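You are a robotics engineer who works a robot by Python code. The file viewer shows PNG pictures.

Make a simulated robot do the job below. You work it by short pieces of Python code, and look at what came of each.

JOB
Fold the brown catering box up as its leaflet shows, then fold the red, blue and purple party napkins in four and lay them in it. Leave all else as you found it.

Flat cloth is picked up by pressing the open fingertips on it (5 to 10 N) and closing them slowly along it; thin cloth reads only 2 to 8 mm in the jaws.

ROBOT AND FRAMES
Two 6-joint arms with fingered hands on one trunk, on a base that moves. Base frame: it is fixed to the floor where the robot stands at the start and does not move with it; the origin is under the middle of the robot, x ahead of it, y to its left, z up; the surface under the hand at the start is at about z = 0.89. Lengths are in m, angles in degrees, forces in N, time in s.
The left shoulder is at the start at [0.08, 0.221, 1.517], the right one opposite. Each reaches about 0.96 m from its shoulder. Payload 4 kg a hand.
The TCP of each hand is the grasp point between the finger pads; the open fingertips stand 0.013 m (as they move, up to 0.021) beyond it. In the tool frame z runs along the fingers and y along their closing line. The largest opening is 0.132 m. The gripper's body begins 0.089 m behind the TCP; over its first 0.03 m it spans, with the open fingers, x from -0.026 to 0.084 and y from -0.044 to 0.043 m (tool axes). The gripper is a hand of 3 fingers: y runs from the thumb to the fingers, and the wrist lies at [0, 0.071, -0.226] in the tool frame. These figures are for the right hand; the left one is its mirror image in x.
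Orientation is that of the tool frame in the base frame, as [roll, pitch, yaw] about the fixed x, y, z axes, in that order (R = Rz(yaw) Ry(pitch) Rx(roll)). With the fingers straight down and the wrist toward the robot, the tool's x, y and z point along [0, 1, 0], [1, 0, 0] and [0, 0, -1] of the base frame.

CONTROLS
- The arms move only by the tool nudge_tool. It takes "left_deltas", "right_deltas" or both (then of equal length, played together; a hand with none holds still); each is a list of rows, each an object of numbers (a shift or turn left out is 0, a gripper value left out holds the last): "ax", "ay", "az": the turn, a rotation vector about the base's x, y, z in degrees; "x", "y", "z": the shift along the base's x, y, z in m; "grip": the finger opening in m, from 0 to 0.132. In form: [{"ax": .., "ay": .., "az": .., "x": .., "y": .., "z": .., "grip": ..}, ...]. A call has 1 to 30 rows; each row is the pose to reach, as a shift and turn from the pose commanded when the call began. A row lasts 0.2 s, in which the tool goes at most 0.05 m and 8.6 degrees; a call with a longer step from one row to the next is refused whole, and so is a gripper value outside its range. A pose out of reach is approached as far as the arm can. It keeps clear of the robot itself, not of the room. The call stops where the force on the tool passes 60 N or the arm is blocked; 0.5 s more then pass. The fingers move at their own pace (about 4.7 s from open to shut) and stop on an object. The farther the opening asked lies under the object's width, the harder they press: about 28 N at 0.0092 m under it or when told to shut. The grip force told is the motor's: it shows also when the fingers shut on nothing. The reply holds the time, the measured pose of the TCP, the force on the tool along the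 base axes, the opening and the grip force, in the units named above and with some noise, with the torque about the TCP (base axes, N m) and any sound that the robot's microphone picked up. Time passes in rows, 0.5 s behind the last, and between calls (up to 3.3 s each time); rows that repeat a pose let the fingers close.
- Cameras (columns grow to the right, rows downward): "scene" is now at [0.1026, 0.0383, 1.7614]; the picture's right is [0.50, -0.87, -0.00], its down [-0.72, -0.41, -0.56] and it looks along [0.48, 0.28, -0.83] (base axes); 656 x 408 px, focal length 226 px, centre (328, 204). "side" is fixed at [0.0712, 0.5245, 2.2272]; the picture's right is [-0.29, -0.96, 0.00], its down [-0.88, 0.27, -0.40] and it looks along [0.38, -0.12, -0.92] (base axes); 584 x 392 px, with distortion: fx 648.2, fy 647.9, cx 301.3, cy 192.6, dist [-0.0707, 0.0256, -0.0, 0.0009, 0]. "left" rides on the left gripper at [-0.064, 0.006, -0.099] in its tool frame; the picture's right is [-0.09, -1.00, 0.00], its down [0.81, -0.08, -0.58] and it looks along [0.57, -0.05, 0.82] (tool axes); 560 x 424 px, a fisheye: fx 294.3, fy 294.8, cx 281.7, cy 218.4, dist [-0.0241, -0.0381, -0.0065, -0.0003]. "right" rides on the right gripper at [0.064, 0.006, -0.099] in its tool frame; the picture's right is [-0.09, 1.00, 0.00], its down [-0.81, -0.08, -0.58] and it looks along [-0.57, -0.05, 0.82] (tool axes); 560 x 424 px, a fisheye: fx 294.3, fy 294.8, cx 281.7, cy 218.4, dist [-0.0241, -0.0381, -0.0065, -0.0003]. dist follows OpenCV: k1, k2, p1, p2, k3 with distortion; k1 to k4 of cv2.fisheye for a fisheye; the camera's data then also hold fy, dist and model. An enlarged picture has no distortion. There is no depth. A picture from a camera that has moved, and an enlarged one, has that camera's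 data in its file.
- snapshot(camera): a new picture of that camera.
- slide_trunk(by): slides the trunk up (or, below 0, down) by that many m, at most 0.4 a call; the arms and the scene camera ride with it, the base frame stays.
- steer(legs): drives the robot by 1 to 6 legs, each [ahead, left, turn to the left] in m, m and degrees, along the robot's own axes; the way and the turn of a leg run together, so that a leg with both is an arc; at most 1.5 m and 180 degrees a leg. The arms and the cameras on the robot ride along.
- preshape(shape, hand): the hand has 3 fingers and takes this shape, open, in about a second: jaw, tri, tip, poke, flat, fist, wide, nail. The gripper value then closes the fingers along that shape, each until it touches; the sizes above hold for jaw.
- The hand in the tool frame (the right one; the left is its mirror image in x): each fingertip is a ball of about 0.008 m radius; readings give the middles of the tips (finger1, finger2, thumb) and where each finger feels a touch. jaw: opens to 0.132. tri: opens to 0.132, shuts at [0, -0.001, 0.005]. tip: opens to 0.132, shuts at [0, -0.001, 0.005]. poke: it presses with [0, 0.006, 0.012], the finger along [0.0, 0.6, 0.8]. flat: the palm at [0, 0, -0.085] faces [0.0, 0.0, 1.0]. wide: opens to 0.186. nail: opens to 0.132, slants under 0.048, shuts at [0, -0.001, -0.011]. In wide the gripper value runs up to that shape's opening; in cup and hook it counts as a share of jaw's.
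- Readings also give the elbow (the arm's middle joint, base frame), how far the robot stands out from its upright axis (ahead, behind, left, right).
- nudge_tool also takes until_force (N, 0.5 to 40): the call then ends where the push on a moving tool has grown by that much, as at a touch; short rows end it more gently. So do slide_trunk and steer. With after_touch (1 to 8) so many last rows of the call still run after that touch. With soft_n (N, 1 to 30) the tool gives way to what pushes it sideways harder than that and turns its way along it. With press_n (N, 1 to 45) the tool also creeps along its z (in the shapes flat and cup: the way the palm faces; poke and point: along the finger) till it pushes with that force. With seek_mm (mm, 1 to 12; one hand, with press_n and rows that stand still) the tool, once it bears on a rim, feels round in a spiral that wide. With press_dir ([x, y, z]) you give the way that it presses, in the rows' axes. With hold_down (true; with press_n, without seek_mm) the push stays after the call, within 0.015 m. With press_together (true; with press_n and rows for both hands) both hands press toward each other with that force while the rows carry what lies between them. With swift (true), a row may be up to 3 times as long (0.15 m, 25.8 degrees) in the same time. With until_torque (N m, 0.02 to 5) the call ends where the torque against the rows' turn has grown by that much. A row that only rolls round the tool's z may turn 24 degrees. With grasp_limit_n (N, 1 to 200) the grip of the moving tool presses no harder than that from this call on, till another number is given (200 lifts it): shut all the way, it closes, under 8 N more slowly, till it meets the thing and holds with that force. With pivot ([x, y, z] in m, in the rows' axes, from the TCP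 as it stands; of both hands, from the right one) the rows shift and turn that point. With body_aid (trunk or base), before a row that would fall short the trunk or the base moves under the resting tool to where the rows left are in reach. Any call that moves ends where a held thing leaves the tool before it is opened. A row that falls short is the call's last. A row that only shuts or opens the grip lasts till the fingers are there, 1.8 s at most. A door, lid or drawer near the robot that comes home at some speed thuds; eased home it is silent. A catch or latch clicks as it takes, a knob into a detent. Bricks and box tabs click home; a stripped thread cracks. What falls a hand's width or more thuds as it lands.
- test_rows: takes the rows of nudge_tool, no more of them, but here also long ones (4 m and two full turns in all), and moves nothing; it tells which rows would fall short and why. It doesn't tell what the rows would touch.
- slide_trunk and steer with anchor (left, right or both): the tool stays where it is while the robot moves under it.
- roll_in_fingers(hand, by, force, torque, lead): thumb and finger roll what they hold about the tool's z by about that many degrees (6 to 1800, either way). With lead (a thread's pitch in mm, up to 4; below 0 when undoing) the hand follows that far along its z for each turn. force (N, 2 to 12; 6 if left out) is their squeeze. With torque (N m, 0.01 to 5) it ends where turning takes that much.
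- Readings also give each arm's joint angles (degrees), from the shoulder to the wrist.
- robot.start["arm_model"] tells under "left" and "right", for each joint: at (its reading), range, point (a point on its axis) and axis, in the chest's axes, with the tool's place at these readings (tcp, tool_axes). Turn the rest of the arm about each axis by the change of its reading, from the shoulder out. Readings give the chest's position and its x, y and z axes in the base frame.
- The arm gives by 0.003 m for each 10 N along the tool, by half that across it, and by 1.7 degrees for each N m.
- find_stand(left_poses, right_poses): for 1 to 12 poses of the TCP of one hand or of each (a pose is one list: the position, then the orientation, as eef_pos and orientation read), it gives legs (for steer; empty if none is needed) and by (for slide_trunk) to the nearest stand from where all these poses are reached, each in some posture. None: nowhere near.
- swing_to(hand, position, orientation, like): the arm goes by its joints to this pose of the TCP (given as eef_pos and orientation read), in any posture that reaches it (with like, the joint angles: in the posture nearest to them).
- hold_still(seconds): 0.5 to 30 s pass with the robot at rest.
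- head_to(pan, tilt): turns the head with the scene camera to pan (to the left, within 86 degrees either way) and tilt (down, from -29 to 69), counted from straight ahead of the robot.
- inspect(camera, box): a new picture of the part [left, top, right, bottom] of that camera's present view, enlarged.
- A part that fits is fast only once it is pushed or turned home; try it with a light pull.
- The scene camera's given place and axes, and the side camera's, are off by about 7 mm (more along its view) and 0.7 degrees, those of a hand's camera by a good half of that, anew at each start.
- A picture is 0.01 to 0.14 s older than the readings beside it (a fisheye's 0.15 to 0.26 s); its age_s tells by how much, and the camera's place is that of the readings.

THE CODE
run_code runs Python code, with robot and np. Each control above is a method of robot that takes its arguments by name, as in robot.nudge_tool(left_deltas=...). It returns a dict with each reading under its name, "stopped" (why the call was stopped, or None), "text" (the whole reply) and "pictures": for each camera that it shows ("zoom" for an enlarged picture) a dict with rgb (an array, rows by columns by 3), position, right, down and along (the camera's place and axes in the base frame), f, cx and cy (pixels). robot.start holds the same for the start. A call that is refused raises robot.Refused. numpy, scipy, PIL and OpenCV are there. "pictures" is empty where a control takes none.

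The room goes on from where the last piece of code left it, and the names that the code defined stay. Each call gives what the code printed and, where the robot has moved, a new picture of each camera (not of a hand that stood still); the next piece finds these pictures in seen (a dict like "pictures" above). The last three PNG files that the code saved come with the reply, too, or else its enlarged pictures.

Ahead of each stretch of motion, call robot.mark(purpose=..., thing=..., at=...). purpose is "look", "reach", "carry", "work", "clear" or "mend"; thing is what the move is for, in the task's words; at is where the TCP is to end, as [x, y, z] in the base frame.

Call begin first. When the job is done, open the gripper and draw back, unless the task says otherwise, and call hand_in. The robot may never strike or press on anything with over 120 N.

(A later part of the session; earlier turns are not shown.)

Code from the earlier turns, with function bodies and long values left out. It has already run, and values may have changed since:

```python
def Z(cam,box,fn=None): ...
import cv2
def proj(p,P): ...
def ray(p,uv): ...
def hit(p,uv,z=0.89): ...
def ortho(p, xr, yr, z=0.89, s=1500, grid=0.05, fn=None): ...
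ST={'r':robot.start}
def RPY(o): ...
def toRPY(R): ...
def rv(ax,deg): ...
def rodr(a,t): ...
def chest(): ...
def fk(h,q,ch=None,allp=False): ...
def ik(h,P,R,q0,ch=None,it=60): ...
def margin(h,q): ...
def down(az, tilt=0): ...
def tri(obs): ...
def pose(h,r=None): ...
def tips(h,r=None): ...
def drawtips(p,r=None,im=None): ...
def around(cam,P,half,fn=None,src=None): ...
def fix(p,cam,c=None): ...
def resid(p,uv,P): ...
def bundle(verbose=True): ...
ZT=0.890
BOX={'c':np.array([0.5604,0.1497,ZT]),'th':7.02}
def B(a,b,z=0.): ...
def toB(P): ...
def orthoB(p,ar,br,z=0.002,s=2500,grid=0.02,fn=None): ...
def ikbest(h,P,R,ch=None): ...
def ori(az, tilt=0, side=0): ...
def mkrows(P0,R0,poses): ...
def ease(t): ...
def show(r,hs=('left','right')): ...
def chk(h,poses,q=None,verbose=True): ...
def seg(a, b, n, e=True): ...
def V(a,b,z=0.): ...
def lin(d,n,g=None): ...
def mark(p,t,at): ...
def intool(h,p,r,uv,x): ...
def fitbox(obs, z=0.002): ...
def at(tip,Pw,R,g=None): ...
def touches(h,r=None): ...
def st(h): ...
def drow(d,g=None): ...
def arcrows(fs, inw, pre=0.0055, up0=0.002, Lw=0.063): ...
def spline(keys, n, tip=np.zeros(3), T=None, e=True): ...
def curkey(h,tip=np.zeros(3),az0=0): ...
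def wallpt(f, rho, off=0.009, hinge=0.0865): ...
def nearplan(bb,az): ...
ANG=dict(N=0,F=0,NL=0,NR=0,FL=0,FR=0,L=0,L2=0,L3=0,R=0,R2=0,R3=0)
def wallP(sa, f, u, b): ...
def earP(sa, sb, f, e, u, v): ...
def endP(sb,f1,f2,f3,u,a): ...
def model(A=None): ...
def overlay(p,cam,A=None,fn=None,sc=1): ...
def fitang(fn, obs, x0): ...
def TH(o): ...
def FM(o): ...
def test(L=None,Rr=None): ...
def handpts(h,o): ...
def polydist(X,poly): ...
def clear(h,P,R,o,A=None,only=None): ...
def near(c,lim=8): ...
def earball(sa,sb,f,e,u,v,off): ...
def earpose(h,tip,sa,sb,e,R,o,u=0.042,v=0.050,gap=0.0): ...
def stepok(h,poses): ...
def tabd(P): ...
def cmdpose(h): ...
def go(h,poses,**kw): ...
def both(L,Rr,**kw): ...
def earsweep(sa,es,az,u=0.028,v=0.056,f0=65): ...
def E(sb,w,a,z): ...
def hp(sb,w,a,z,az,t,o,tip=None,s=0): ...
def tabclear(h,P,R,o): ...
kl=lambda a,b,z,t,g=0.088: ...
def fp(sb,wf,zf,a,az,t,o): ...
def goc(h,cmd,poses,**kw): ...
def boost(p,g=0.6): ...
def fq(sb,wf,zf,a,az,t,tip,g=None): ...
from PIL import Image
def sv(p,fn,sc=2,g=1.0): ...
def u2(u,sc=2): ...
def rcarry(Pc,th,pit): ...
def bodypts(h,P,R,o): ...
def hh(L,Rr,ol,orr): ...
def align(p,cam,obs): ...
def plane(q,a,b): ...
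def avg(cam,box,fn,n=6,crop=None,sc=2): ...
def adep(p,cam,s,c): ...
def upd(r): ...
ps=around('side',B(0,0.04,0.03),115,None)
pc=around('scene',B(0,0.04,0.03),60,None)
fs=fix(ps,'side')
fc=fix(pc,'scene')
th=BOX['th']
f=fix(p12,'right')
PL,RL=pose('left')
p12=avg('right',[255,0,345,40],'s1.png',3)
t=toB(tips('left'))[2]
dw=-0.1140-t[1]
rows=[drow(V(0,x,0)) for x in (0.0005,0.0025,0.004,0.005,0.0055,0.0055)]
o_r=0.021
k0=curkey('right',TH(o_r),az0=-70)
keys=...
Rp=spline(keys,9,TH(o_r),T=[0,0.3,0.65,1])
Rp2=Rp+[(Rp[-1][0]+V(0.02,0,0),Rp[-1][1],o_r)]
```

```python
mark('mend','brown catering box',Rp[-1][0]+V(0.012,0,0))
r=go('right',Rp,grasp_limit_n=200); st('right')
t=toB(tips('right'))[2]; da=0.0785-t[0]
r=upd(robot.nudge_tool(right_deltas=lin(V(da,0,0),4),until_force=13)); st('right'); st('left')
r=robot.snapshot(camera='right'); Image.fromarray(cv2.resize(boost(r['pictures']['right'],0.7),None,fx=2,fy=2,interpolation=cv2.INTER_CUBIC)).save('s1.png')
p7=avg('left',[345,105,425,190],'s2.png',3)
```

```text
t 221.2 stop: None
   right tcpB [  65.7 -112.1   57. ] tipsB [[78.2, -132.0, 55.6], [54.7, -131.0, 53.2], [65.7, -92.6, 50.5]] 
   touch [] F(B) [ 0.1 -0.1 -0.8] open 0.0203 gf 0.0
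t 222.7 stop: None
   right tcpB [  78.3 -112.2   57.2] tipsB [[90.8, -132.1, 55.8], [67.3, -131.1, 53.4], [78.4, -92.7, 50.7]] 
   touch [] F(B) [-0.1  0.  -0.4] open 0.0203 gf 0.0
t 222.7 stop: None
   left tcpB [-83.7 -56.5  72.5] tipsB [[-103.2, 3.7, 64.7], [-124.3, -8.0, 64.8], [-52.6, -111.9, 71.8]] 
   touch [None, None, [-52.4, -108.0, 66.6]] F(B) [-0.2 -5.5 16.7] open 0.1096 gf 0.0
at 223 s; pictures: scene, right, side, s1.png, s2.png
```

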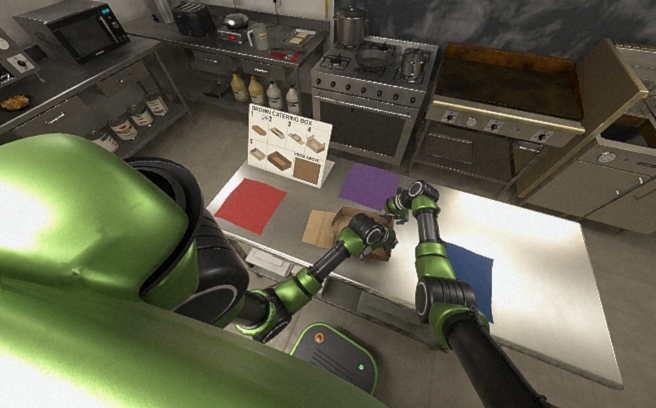

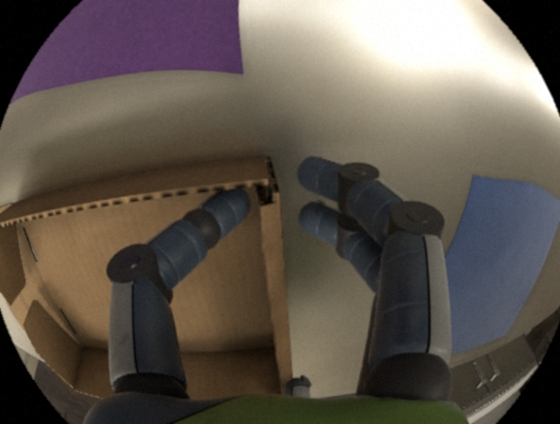

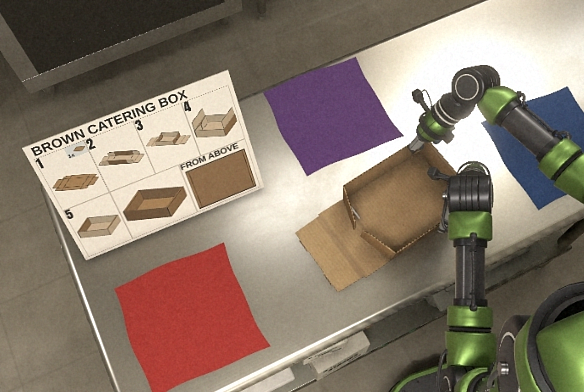

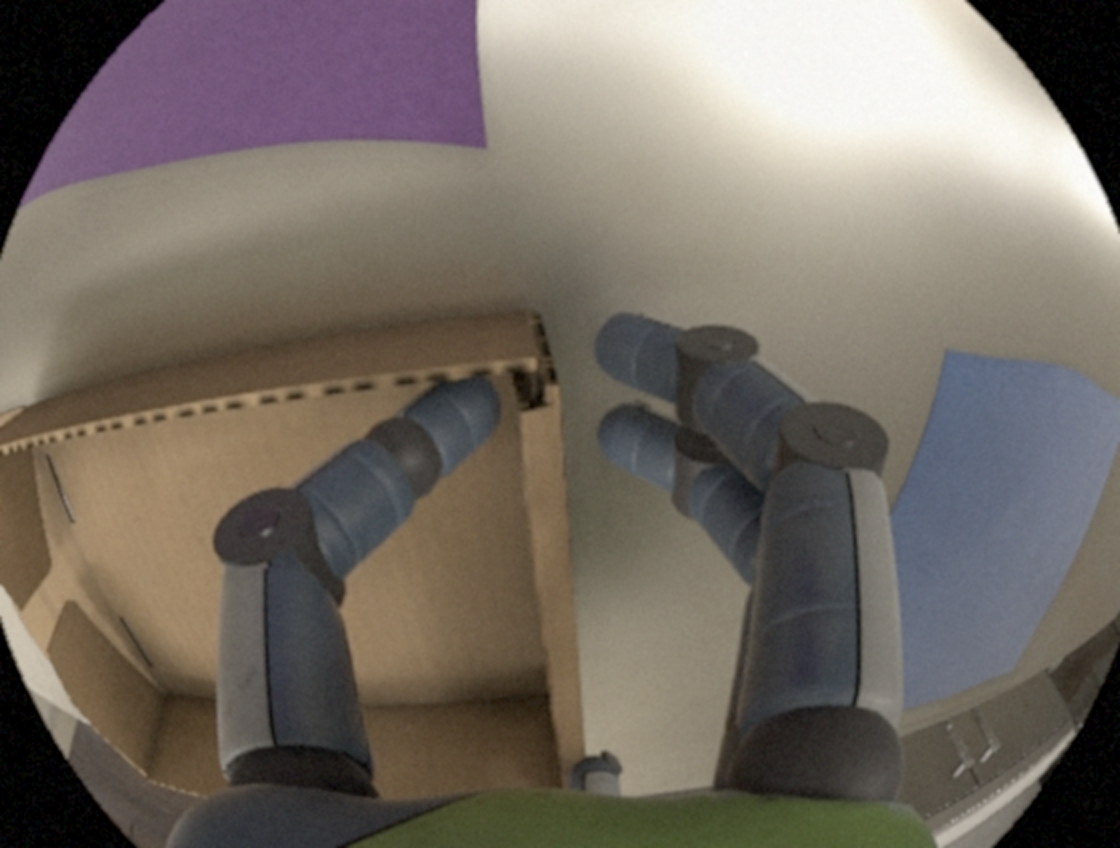

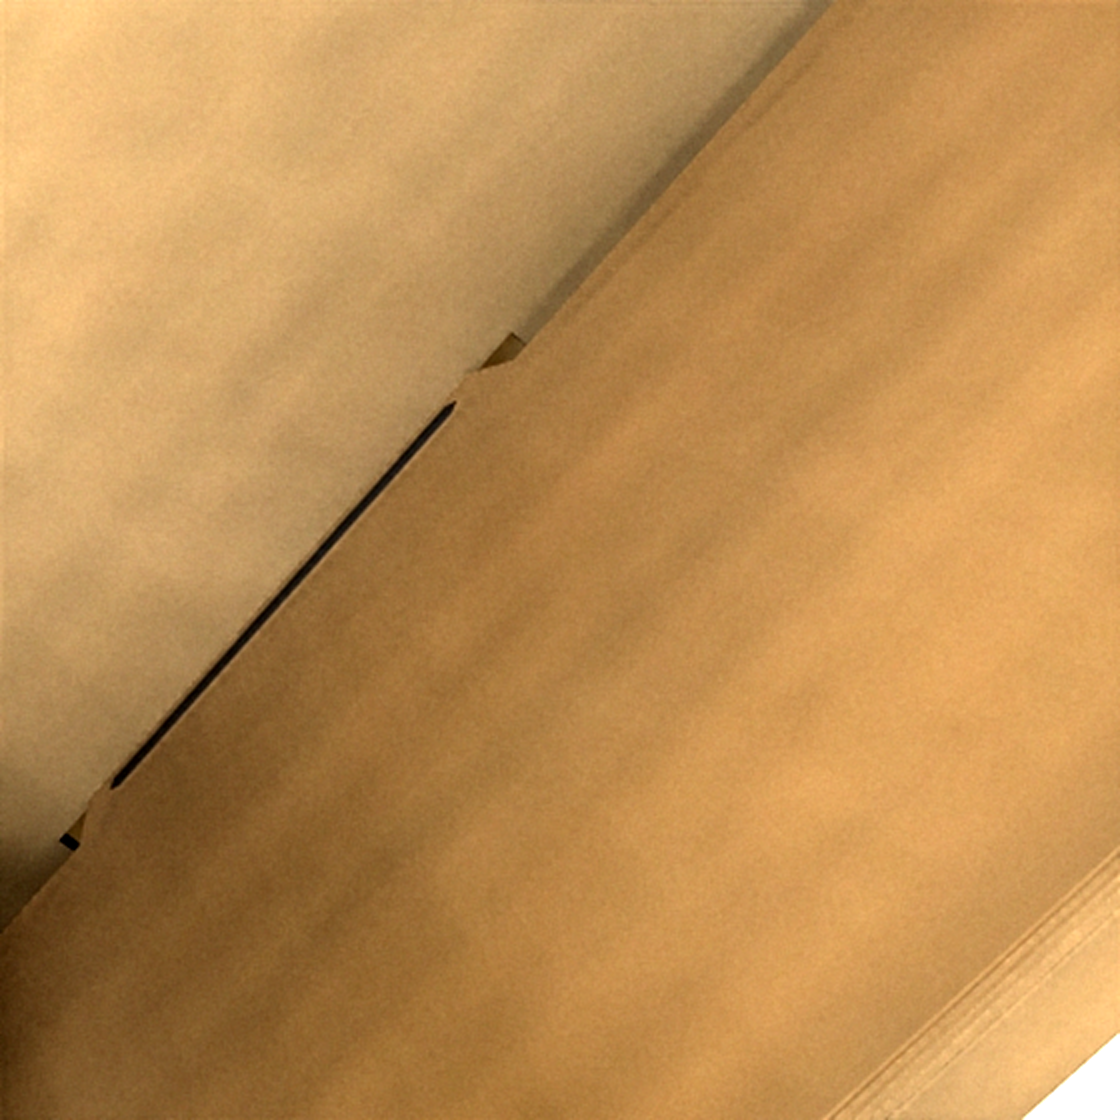

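```python
p12=avg('right',[225,150,305,215],'s1.png',3)
ps=around('side',B(0,0.04,0.03),115,None); overlay(ps,'side',fn='s2.png',sc=2)
pc=around('scene',B(0,0.04,0.03),60,None); overlay(pc,'scene',fn='s3.png',sc=2)
```

```text
at 223 s; pictures: s1.png, s2.png, s3.png
```

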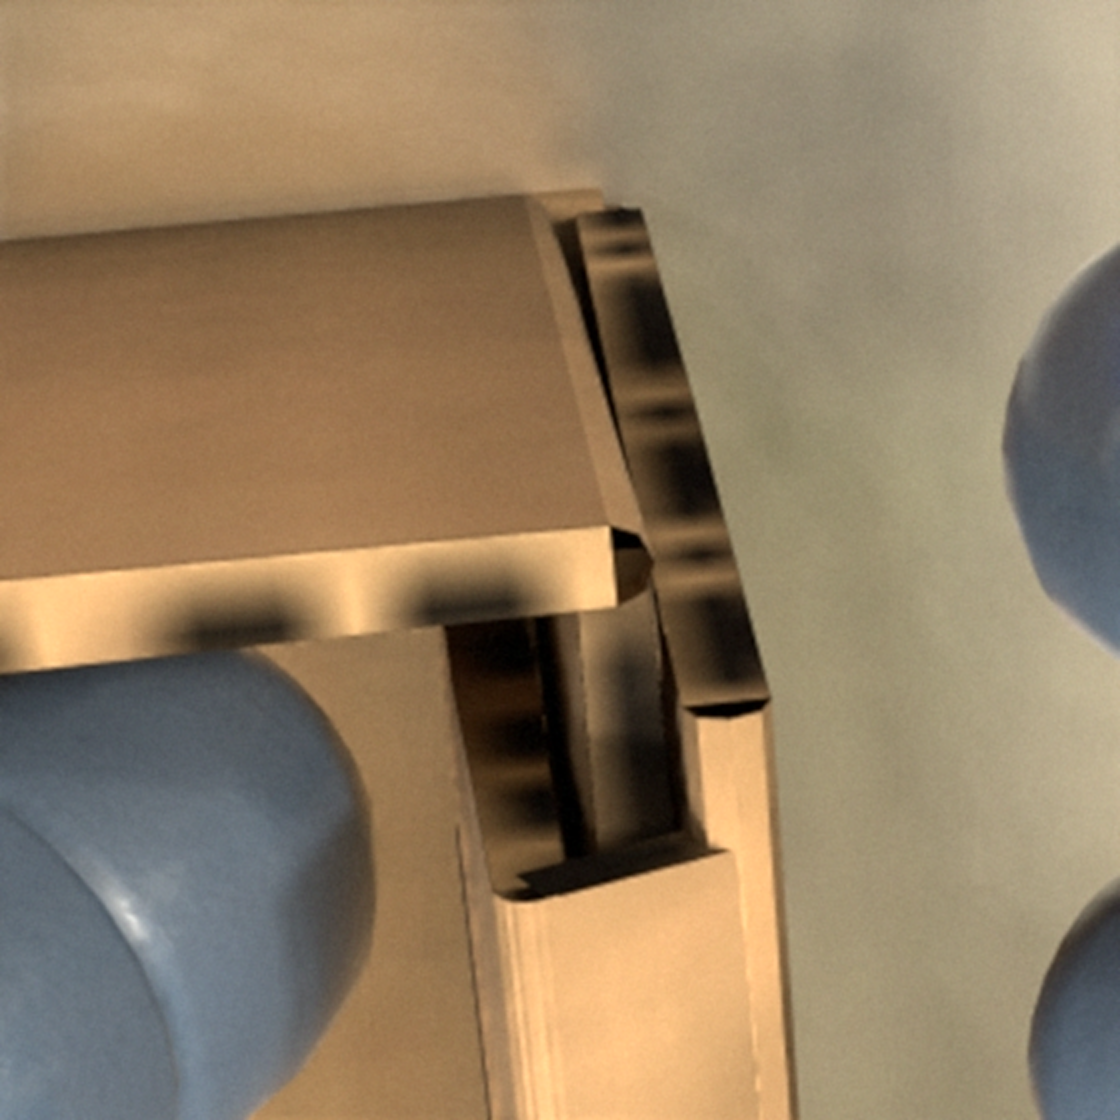

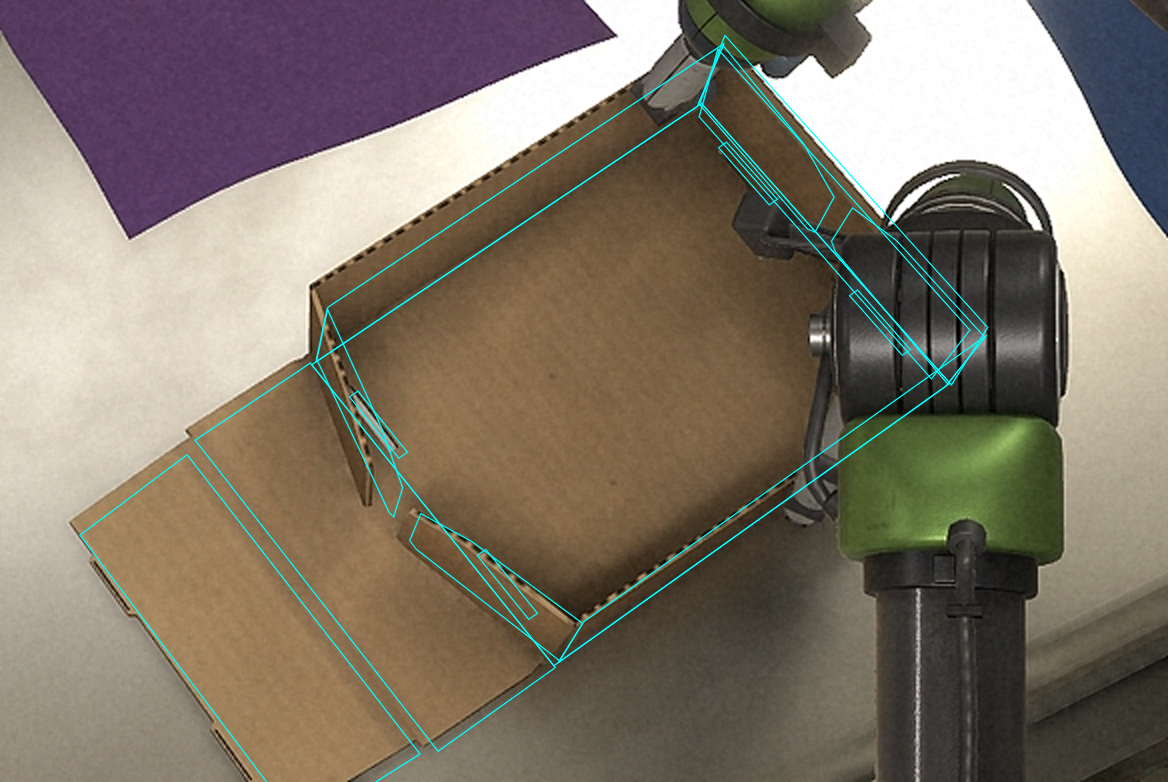

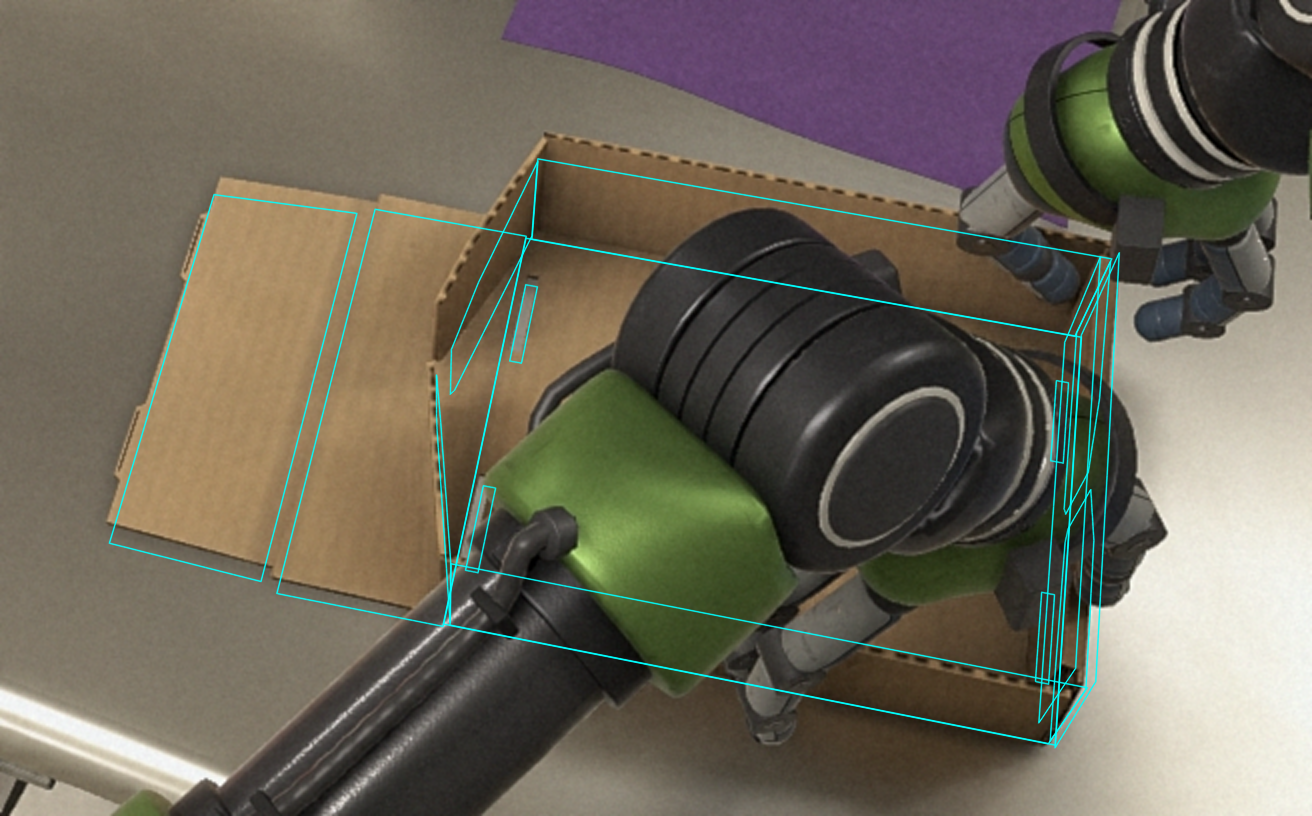

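```python
fs=fix(ps,'side'); fc=fix(pc,'scene')
fitbox([(fs,u2((70,523)),(0.0807,0.246)),(fs,u2((186,432)),(0.0875,0.1775)),(fc,u2((221,178)),(0.0807,0.246)),(fc,u2((108,521)),(-0.0807,0.246)),(fc,u2((380,194)),(0.0875,0.1775)),(fc,u2((529,275)),(0.064,0.1095)),(fc,u2((1029,660)),(-0.061,-0.1047))])
ANG['F']=85; ANG['N']=85; th=BOX['th']; st('right'); st('left')
f=fix(p12,'right')
for nm,u,z in (('strip end in',(530,899),0.0675),('strip end out',(727,851),0.0665),('wall in 1',(615,606),0.064),('strip in far',(545,1115),0.0675),('strip out far',(757,1115),0.0665)):
    print(nm,(1000*toB(hit(f,u2(u),ZT+z))).round(2))
f=fix(p7,'left')
for nm,u,z in (('slot1',(512,333),0.0022),('slot2',(59,841),0.0022),('top in',(1000,975),0.0672)):
    print(nm,(1000*toB(hit(f,u2(u),ZT+z))).round(2))
```

```text
box [0.5407 0.1297] 17.786163285822855 res mm [0.6 2.3 2.2 1.  0.7 1.3 2. ]
t 222.7 stop: None
   right tcpB [  75.  -111.8   57.2] tipsB [[87.7, -131.5, 55.8], [64.1, -130.8, 53.4], [74.8, -92.2, 50.7]] 
   touch [] F(B) [-0.1  0.  -0.4] open 0.0203 gf 0.0
t 222.7 stop: None
   left tcpB [-87.6 -57.8  72.5] tipsB [[-107.8, 2.2, 64.7], [-128.7, -9.7, 64.8], [-56.0, -112.9, 71.8]] 
   touch [None, None, [-55.8, -108.9, 66.6]] F(B) [-0.2 -5.5 16.7] open 0.1096 gf 0.0
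strip end in [  78.94 -107.26   67.5 ]
strip end out [  79.29 -113.17   66.5 ]
wall in 1 [  86.33 -110.73   64.  ]
strip in far [  71.86 -106.94   67.5 ]
strip out far [  70.48 -113.32   66.5 ]
slot1 [ -33.66 -104.46    2.2 ]
slot2 [ -69.58 -104.09    2.2 ]
top in [ -40.17 -105.05   67.2 ]
at 223 s; pictures: none, as the robot has not moved
```

```python
fl=fix(p7,'left'); fr=fix(p12,'right')
fitbox([(fs,u2((70,523)),(0.0807,0.246)),(fs,u2((186,432)),(0.0875,0.1775)),(fc,u2((108,521)),(-0.0807,0.246)),(fc,u2((529,275)),(0.064,0.1095)),(fl,u2((512,333)),(-0.028,-0.1047)),(fl,u2((59,841)),(-0.064,-0.1047)),(fr,u2((727,851)),(0.0838,-0.1128,0.0665))])
th=BOX['th']; st('left')
k0=curkey('right',TH(o_r),az0=-70)
keys=[k0,(E(-1,0.021,0.045,0.036),th-90,-6,4,o_r),(E(-1,0.0205,0.022,0.021),th-90,-5,0,o_r)]
Rp=spline(keys,7,TH(o_r)); chk('right',Rp)
print([(near(clear('right',P_,R_,o_r),4),hh(pose('left'),(P_,R_),0.11,o_r)[0]) for P_,R_,g in Rp[::2]])
print('centre b',toB(Rp[-1][0]+Rp[-1][1]@((TH(o_r)+FM(o_r))/2)))
Pl,Rl,_=Rp[-1]; Rp+=[(Pl+V(0,0.0015,0),Rl,0.0)]
mark('reach','brown catering box',Pl)
r=go('right',Rp,grasp_limit_n=6.5); st('right'); st('left')
p5=avg('right',[245,235,335,325],'s1.png',3); p8=avg('right',[265,335,365,415],'s2.png',2)
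```

```text
box [0.5373 0.1291] 17.062943947740784 res mm [0.5 2.4 1.8 0.9 1.2 1.2 0.4]
t 222.7 stop: None
   left tcpB [-83.4 -59.4  72.5] tipsB [[-104.4, 0.4, 64.7], [-125.1, -11.8, 64.8], [-51.1, -114.0, 71.8]] 
   touch [None, None, [-51.0, -110.0, 66.6]] F(B) [-0.1 -5.5 16.7] open 0.1096 gf 0.0
right bad [] min margin 31.7 end [-21.  32.  53.  35. -83.  90.]
[({}, np.float64(63.2)), ({}, np.float64(52.5)), ({}, np.float64(41.4)), ({}, np.float64(37.1))]
centre b [ 0.022  -0.1119  0.0221]
t 224.9 stop: None
   right tcpB [  22.  -111.4   26.9] tipsB [[33.8, -121.3, 21.5], [9.6, -120.4, 21.2], [22.0, -93.7, 21.5]] 
   touch [[33.9, -113.7, 21.9], [10.6, -114.0, 20.9], [21.9, -102.9, 20.8]] F(B) [ 0.4 -1.8  0.7] open 0.0067 gf 3.3
t 224.9 stop: None
   left tcpB [-83.5 -59.2  72.4] tipsB [[-104.4, 0.6, 64.7], [-125.2, -11.6, 64.8], [-51.9, -115.4, 70.2]] 
   touch [None, None, [-51.2, -110.5, 65.5]] F(B) [ 0.2 -4.8 16.7] open 0.1102 gf 0.0
at 225 s; pictures: scene, right, side, s1.png, s2.png
```

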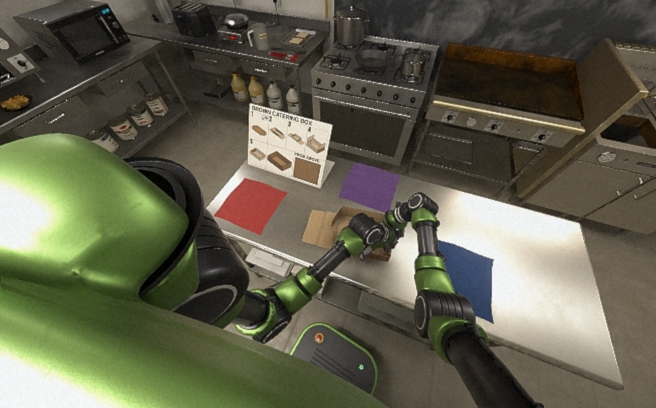

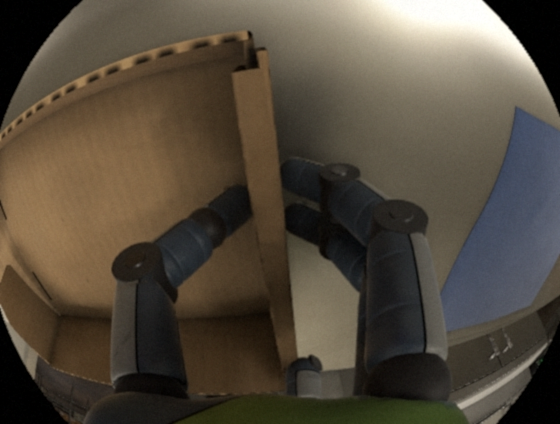

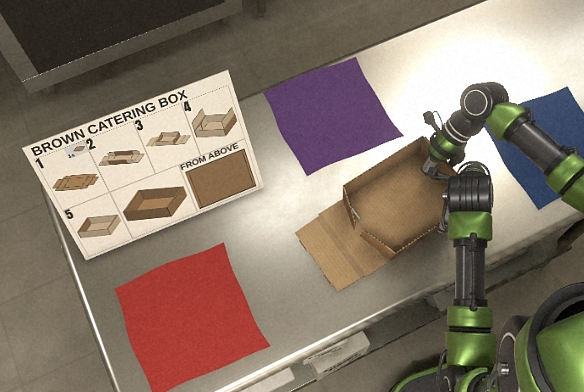

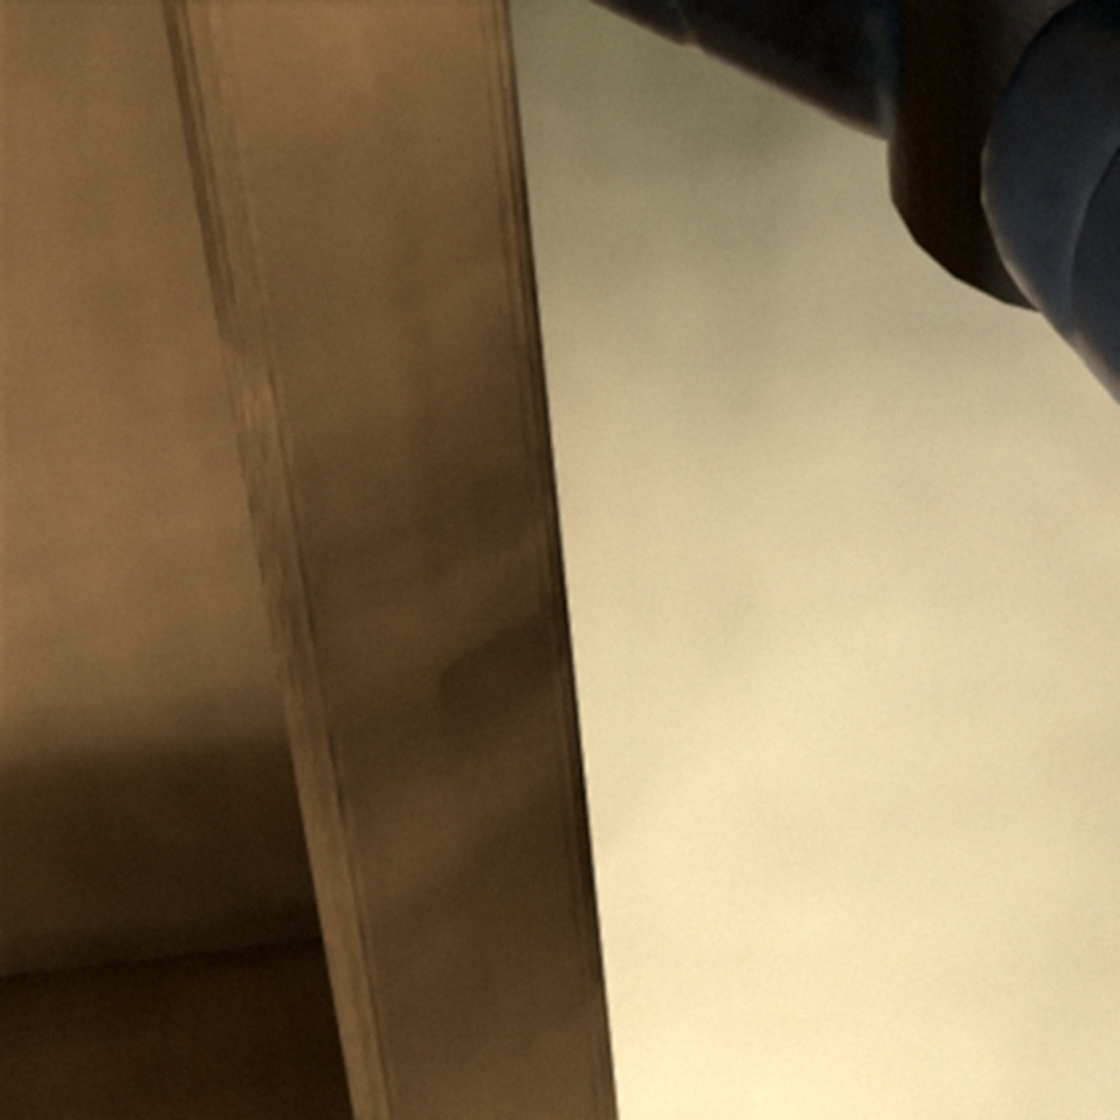

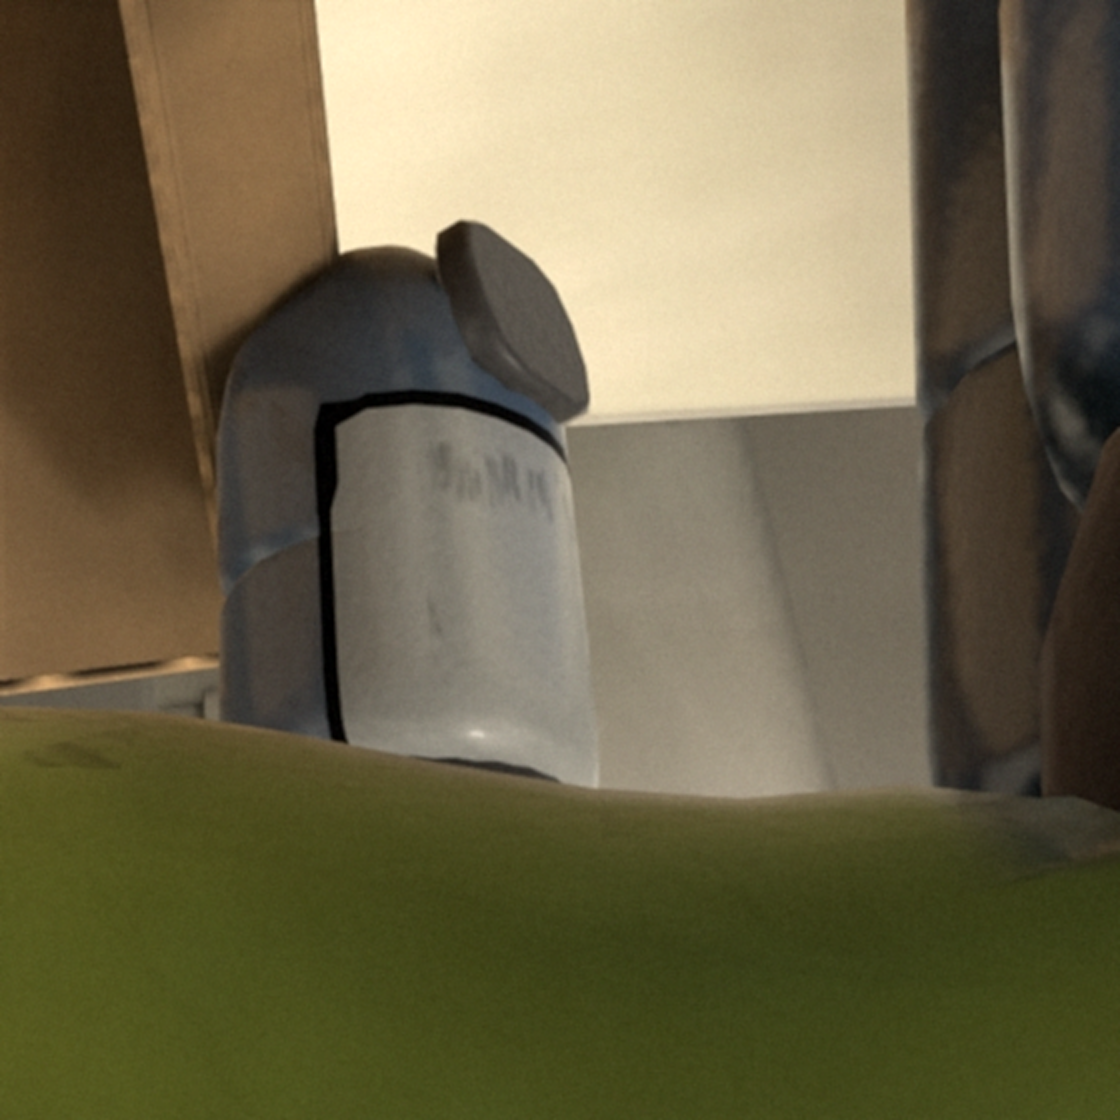

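```python
mark('work','brown catering box',pose('left')[0]+V(0,0.008,0))
rows=[drow(V(0,b,z)) for b,z in ((-0.002,0.007),(0.0,0.012),(0.0035,0.012))]
r=upd(robot.nudge_tool(left_deltas=rows)); st('left'); st('right')
t=toB(tips('left'))[2]; dw=-0.1068-t[1]; print(dw)
p8=avg('right',[265,335,365,415],'s1.png',2)
if abs(dw)<0.004 and not any(x is not None for x in (ST['r'].get('left_touch') or [])):
    rows=[drow(V(0,dw+x,0)) for x in (0,0.001,0.003,0.0048,0.006,0.0063,0.0063,0.0063,0.0063)]
    r=upd(robot.nudge_tool(left_deltas=rows,press_n=31)); st('left'); st('right')
    p8=avg('right',[265,335,365,415],'s2.png',2); p7=avg('left',[345,105,425,190],'s3.png',3)
```

```text
t 226.2 stop: None
   left tcpB [-85.  -52.6  77.3] tipsB [[-106.4, 7.3, 71.4], [-127.1, -5.1, 71.6], [-54.2, -105.8, 72.1]] 
   touch [None, None, [-52.9, -103.0, 66.7]] F(B) [ 1.1 -3.2  4.4] open 0.1087 gf 0.1
t 226.2 stop: None
   right tcpB [  22.6 -110.2   26.3] tipsB [[33.9, -118.4, 22.1], [11.0, -116.8, 22.1], [22.6, -95.5, 21.1]] 
   touch [[34.9, -112.6, 22.1], [11.3, -111.2, 22.6], [22.6, -102.3, 22.3]] F(B) [-0.4  0.8 -0.4] open 0.0072 gf 6.3
-0.0010007232747565459
at 226 s; pictures: scene, left, side, s1.png
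```

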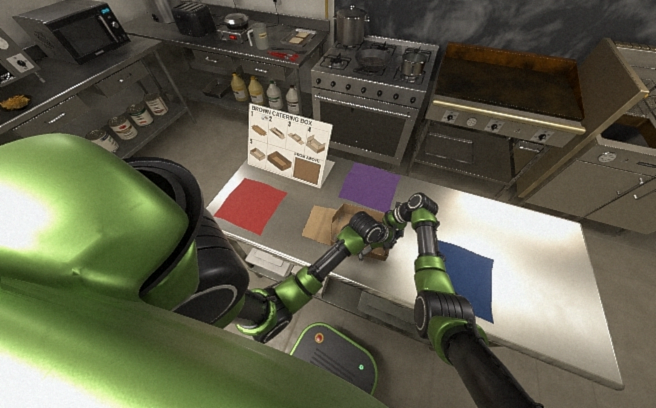

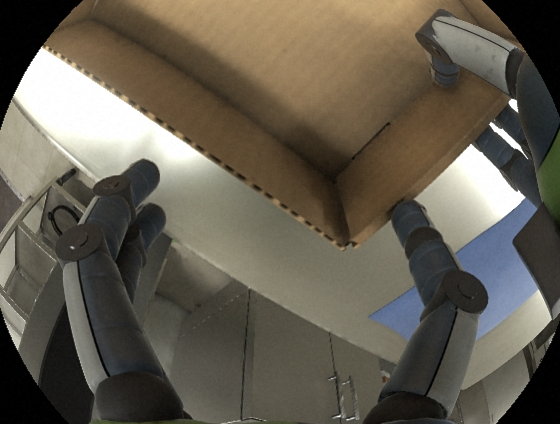

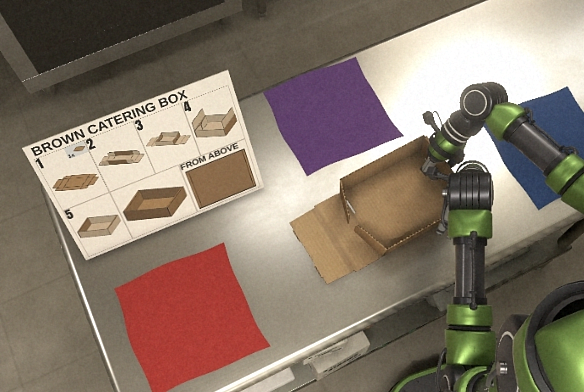

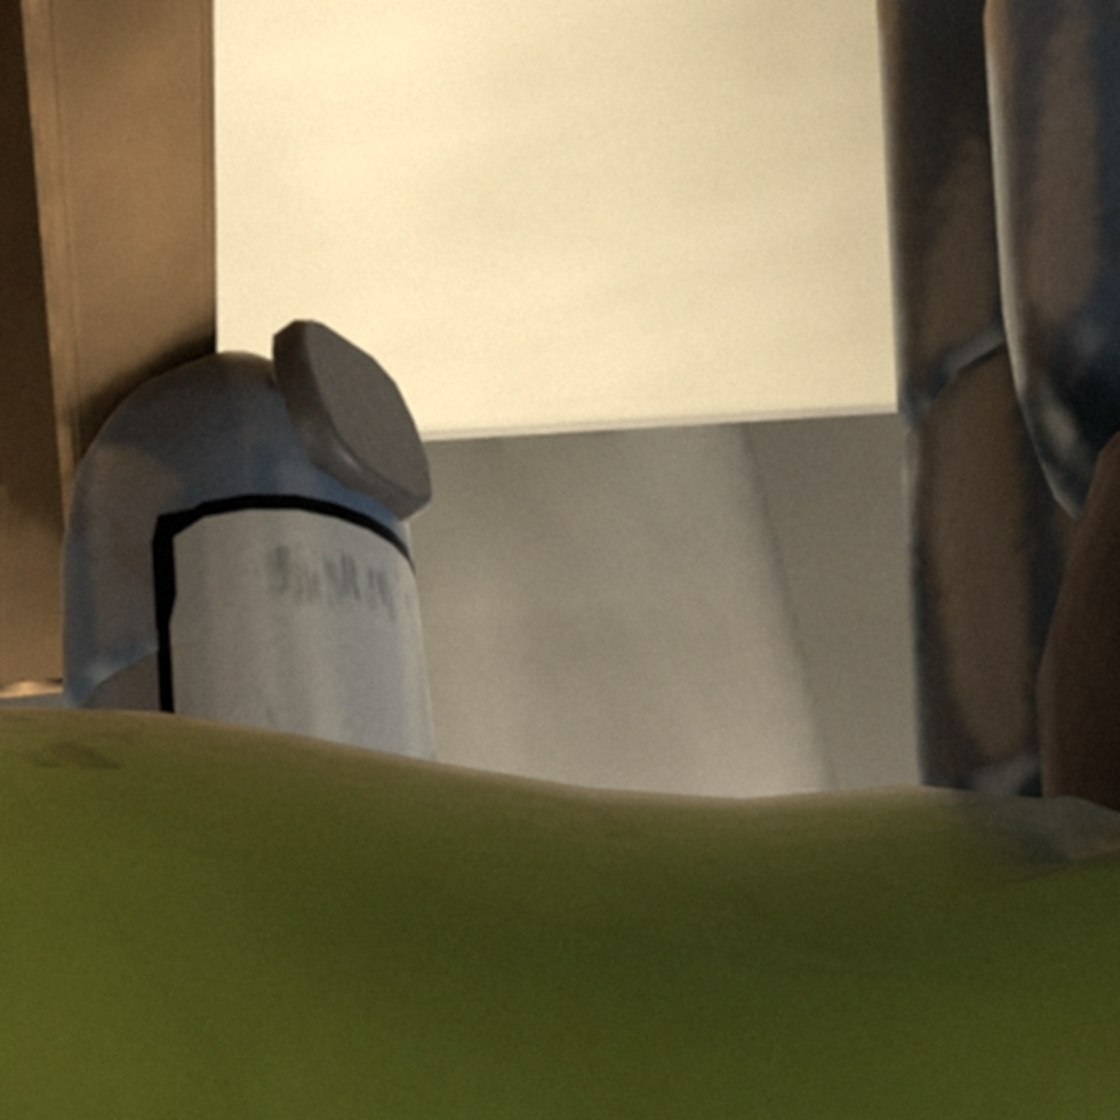

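```python
mark('work','brown catering box',pose('left')[0]+V(0,0,0.008))
r=upd(robot.nudge_tool(left_deltas=[drow(V(0,-0.001,0.004)),drow(V(0,-0.001,0.0085))])); st('left'); st('right')
p8=avg('right',[245,320,365,415],'s1.png',2); p7=avg('left',[315,105,435,260],'s2.png',3)
ps=around('side',B(0,0.04,0.03),115,None); overlay(ps,'side',fn='s3.png',sc=2)
```

```text
t 227.1 stop: None
   left tcpB [-85.1 -53.6  84.9] tipsB [[-106.5, 6.3, 79.4], [-127.2, -6.0, 79.5], [-52.3, -109.2, 81.3]] 
   touch [] F(B) [ 0.3 -1.2  2.1] open 0.1085 gf 0.0
t 227.1 stop: None
   right tcpB [  22.9 -110.7   26.4] tipsB [[34.2, -118.9, 22.2], [11.3, -117.3, 22.2], [22.9, -96.0, 21.2]] 
   touch [[34.3, -113.2, 22.1], [12.0, -110.9, 22.8], [22.7, -102.9, 22.4]] F(B) [ 0.4 -0.2 -0.3] open 0.0072 gf 6.4
at 227 s; pictures: scene, left, side, s1.png, s2.png, s3.png
```

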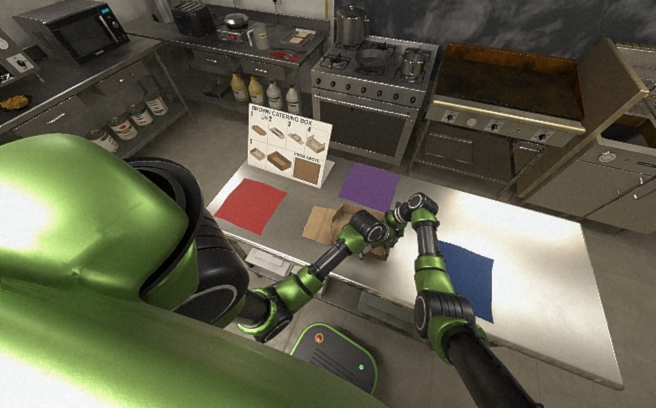

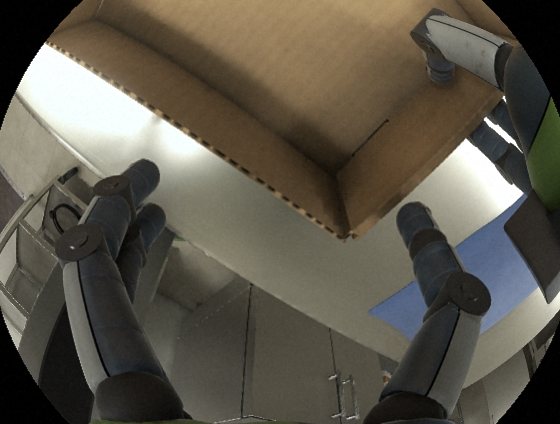

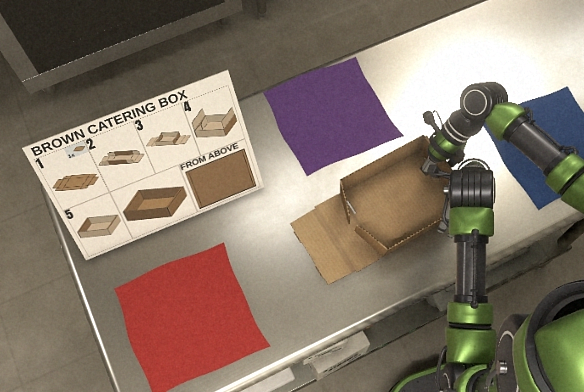

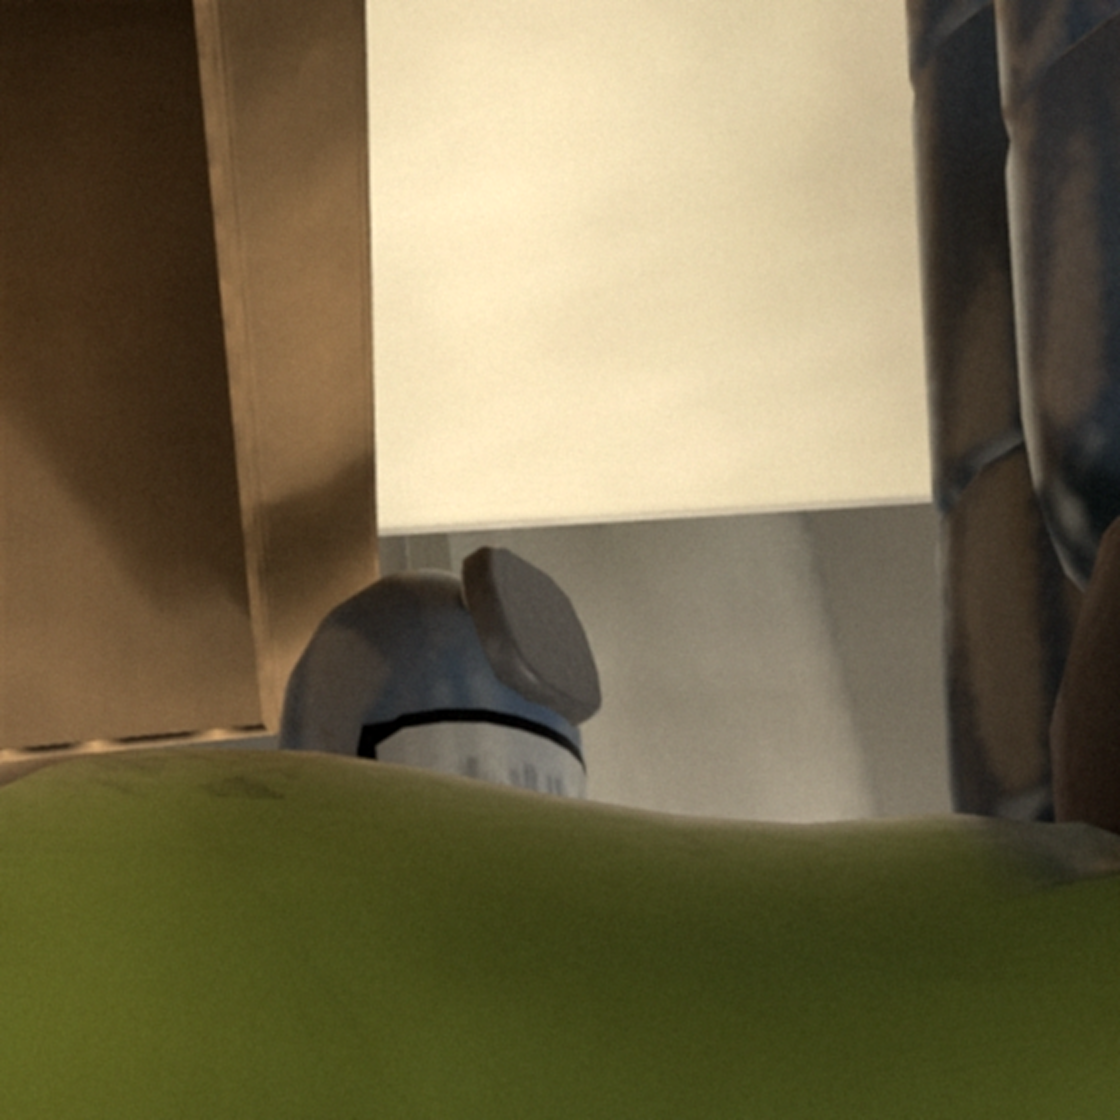

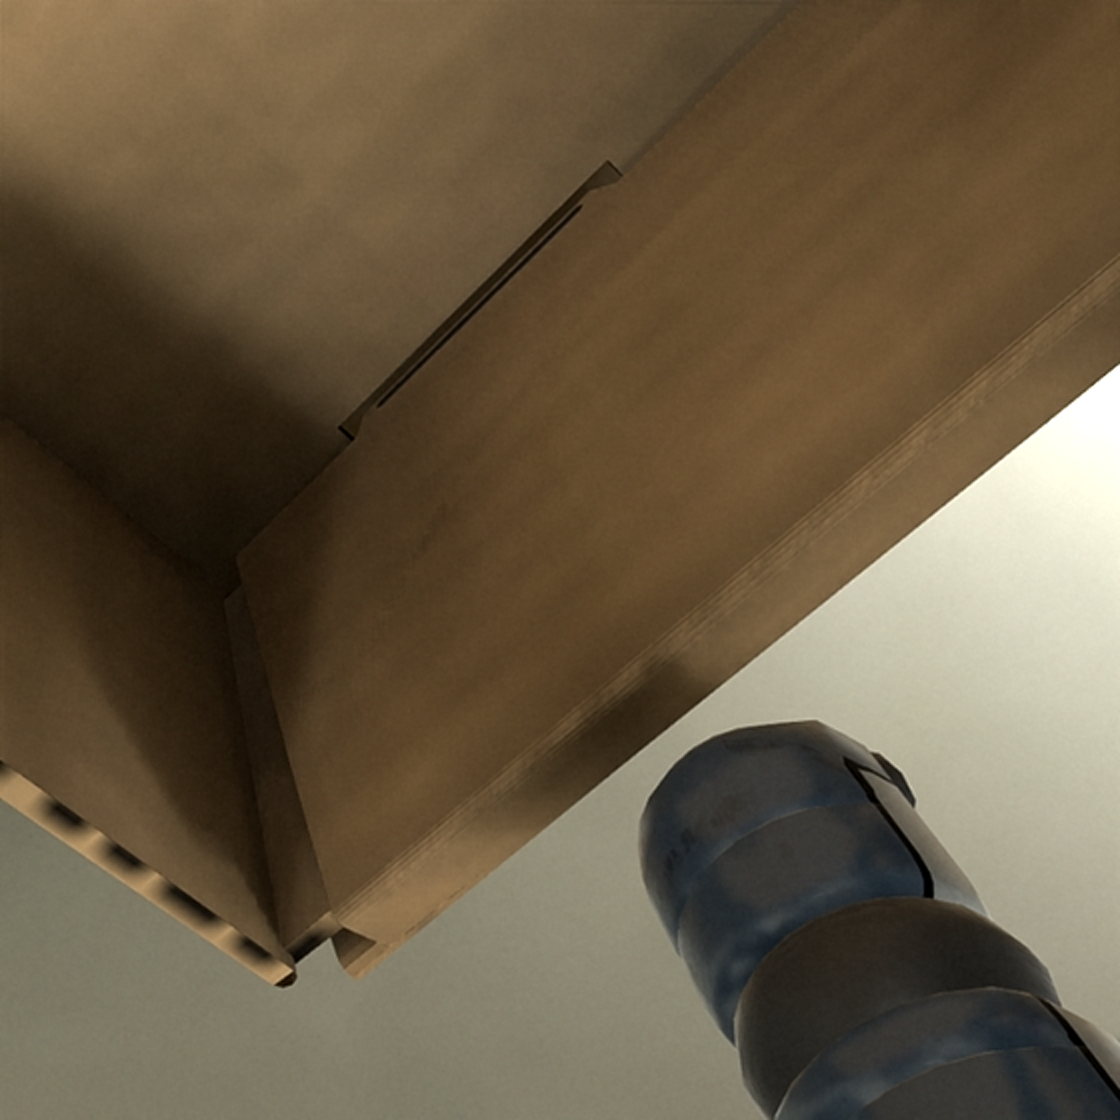

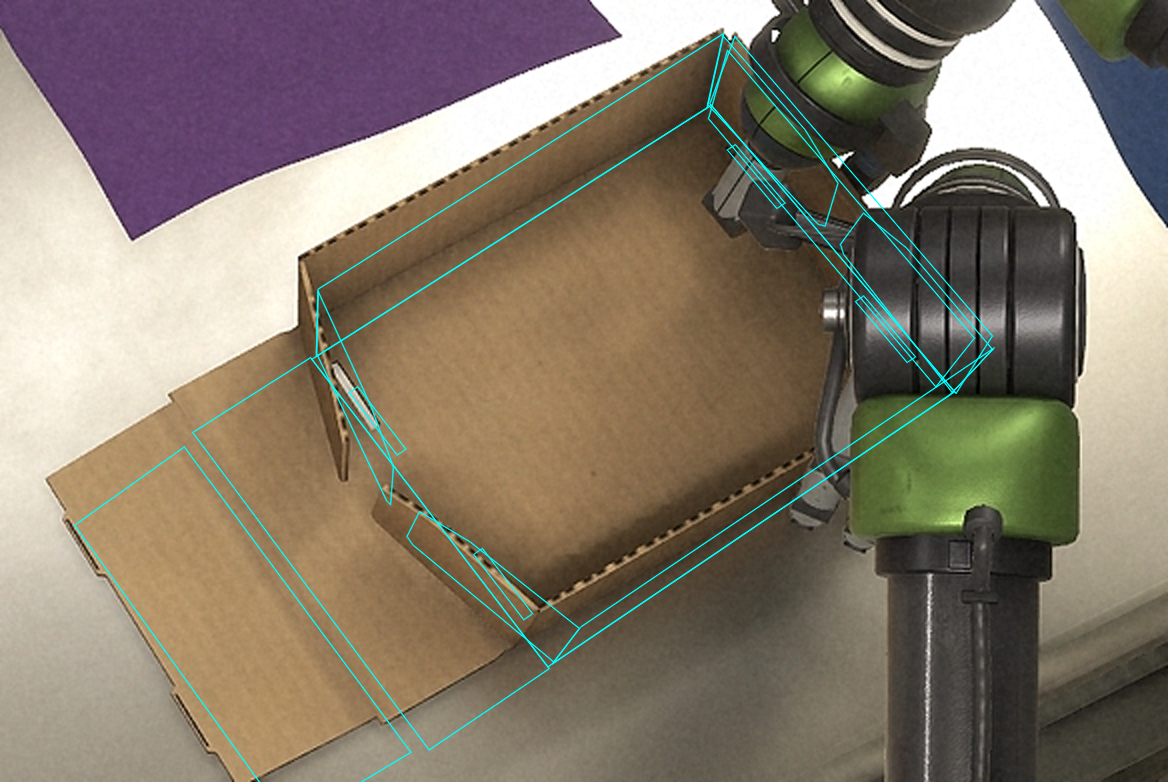

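```python
fs=fix(ps,'side'); fl=fix(p7,'left'); fr=fix(p8,'right')
fitbox([(fs,u2((47,481)),(0.0807,0.246)),(fs,u2((168,394)),(0.0875,0.1775)),(fs,u2((381,724)),(-0.0875,0.1775)),(fl,u2((608,161)),(-0.028,-0.1047)),(fl,u2((339,429)),(-0.064,-0.1047))])
th=BOX['th']; st('left')
si=toB(hit(fr,u2((262,600)),ZT+0.0675)); so=toB(hit(fr,u2((378,560)),ZT+0.066)); tt=toB(hit(fr,u2((432,640)),ZT+0.0813)); print(si*1000,so*1000,tt*1000)
print('left cam inner edge',1000*toB(hit(fl,u2((700,628)),ZT+0.0675)))
```

```text
box [0.5439 0.1346] 13.277268286415076 res mm [0.7 2.  1.6 1.6 1.8]
t 227.1 stop: None
   left tcpB [-89.  -63.   84.9] tipsB [[-114.3, -4.6, 79.4], [-134.2, -18.3, 79.5], [-52.6, -116.3, 81.3]] 
   touch [] F(B) [ 0.3 -1.2  2.1] open 0.1085 gf 0.0
[ -64.9812 -106.882    67.5   ] [ -64.4338 -114.6786   66.    ] [ -39.7535 -116.3438   81.3   ]
left cam inner edge [ -48.2984 -108.1435   67.5   ]
at 227 s; pictures: none, as the robot has not moved
```

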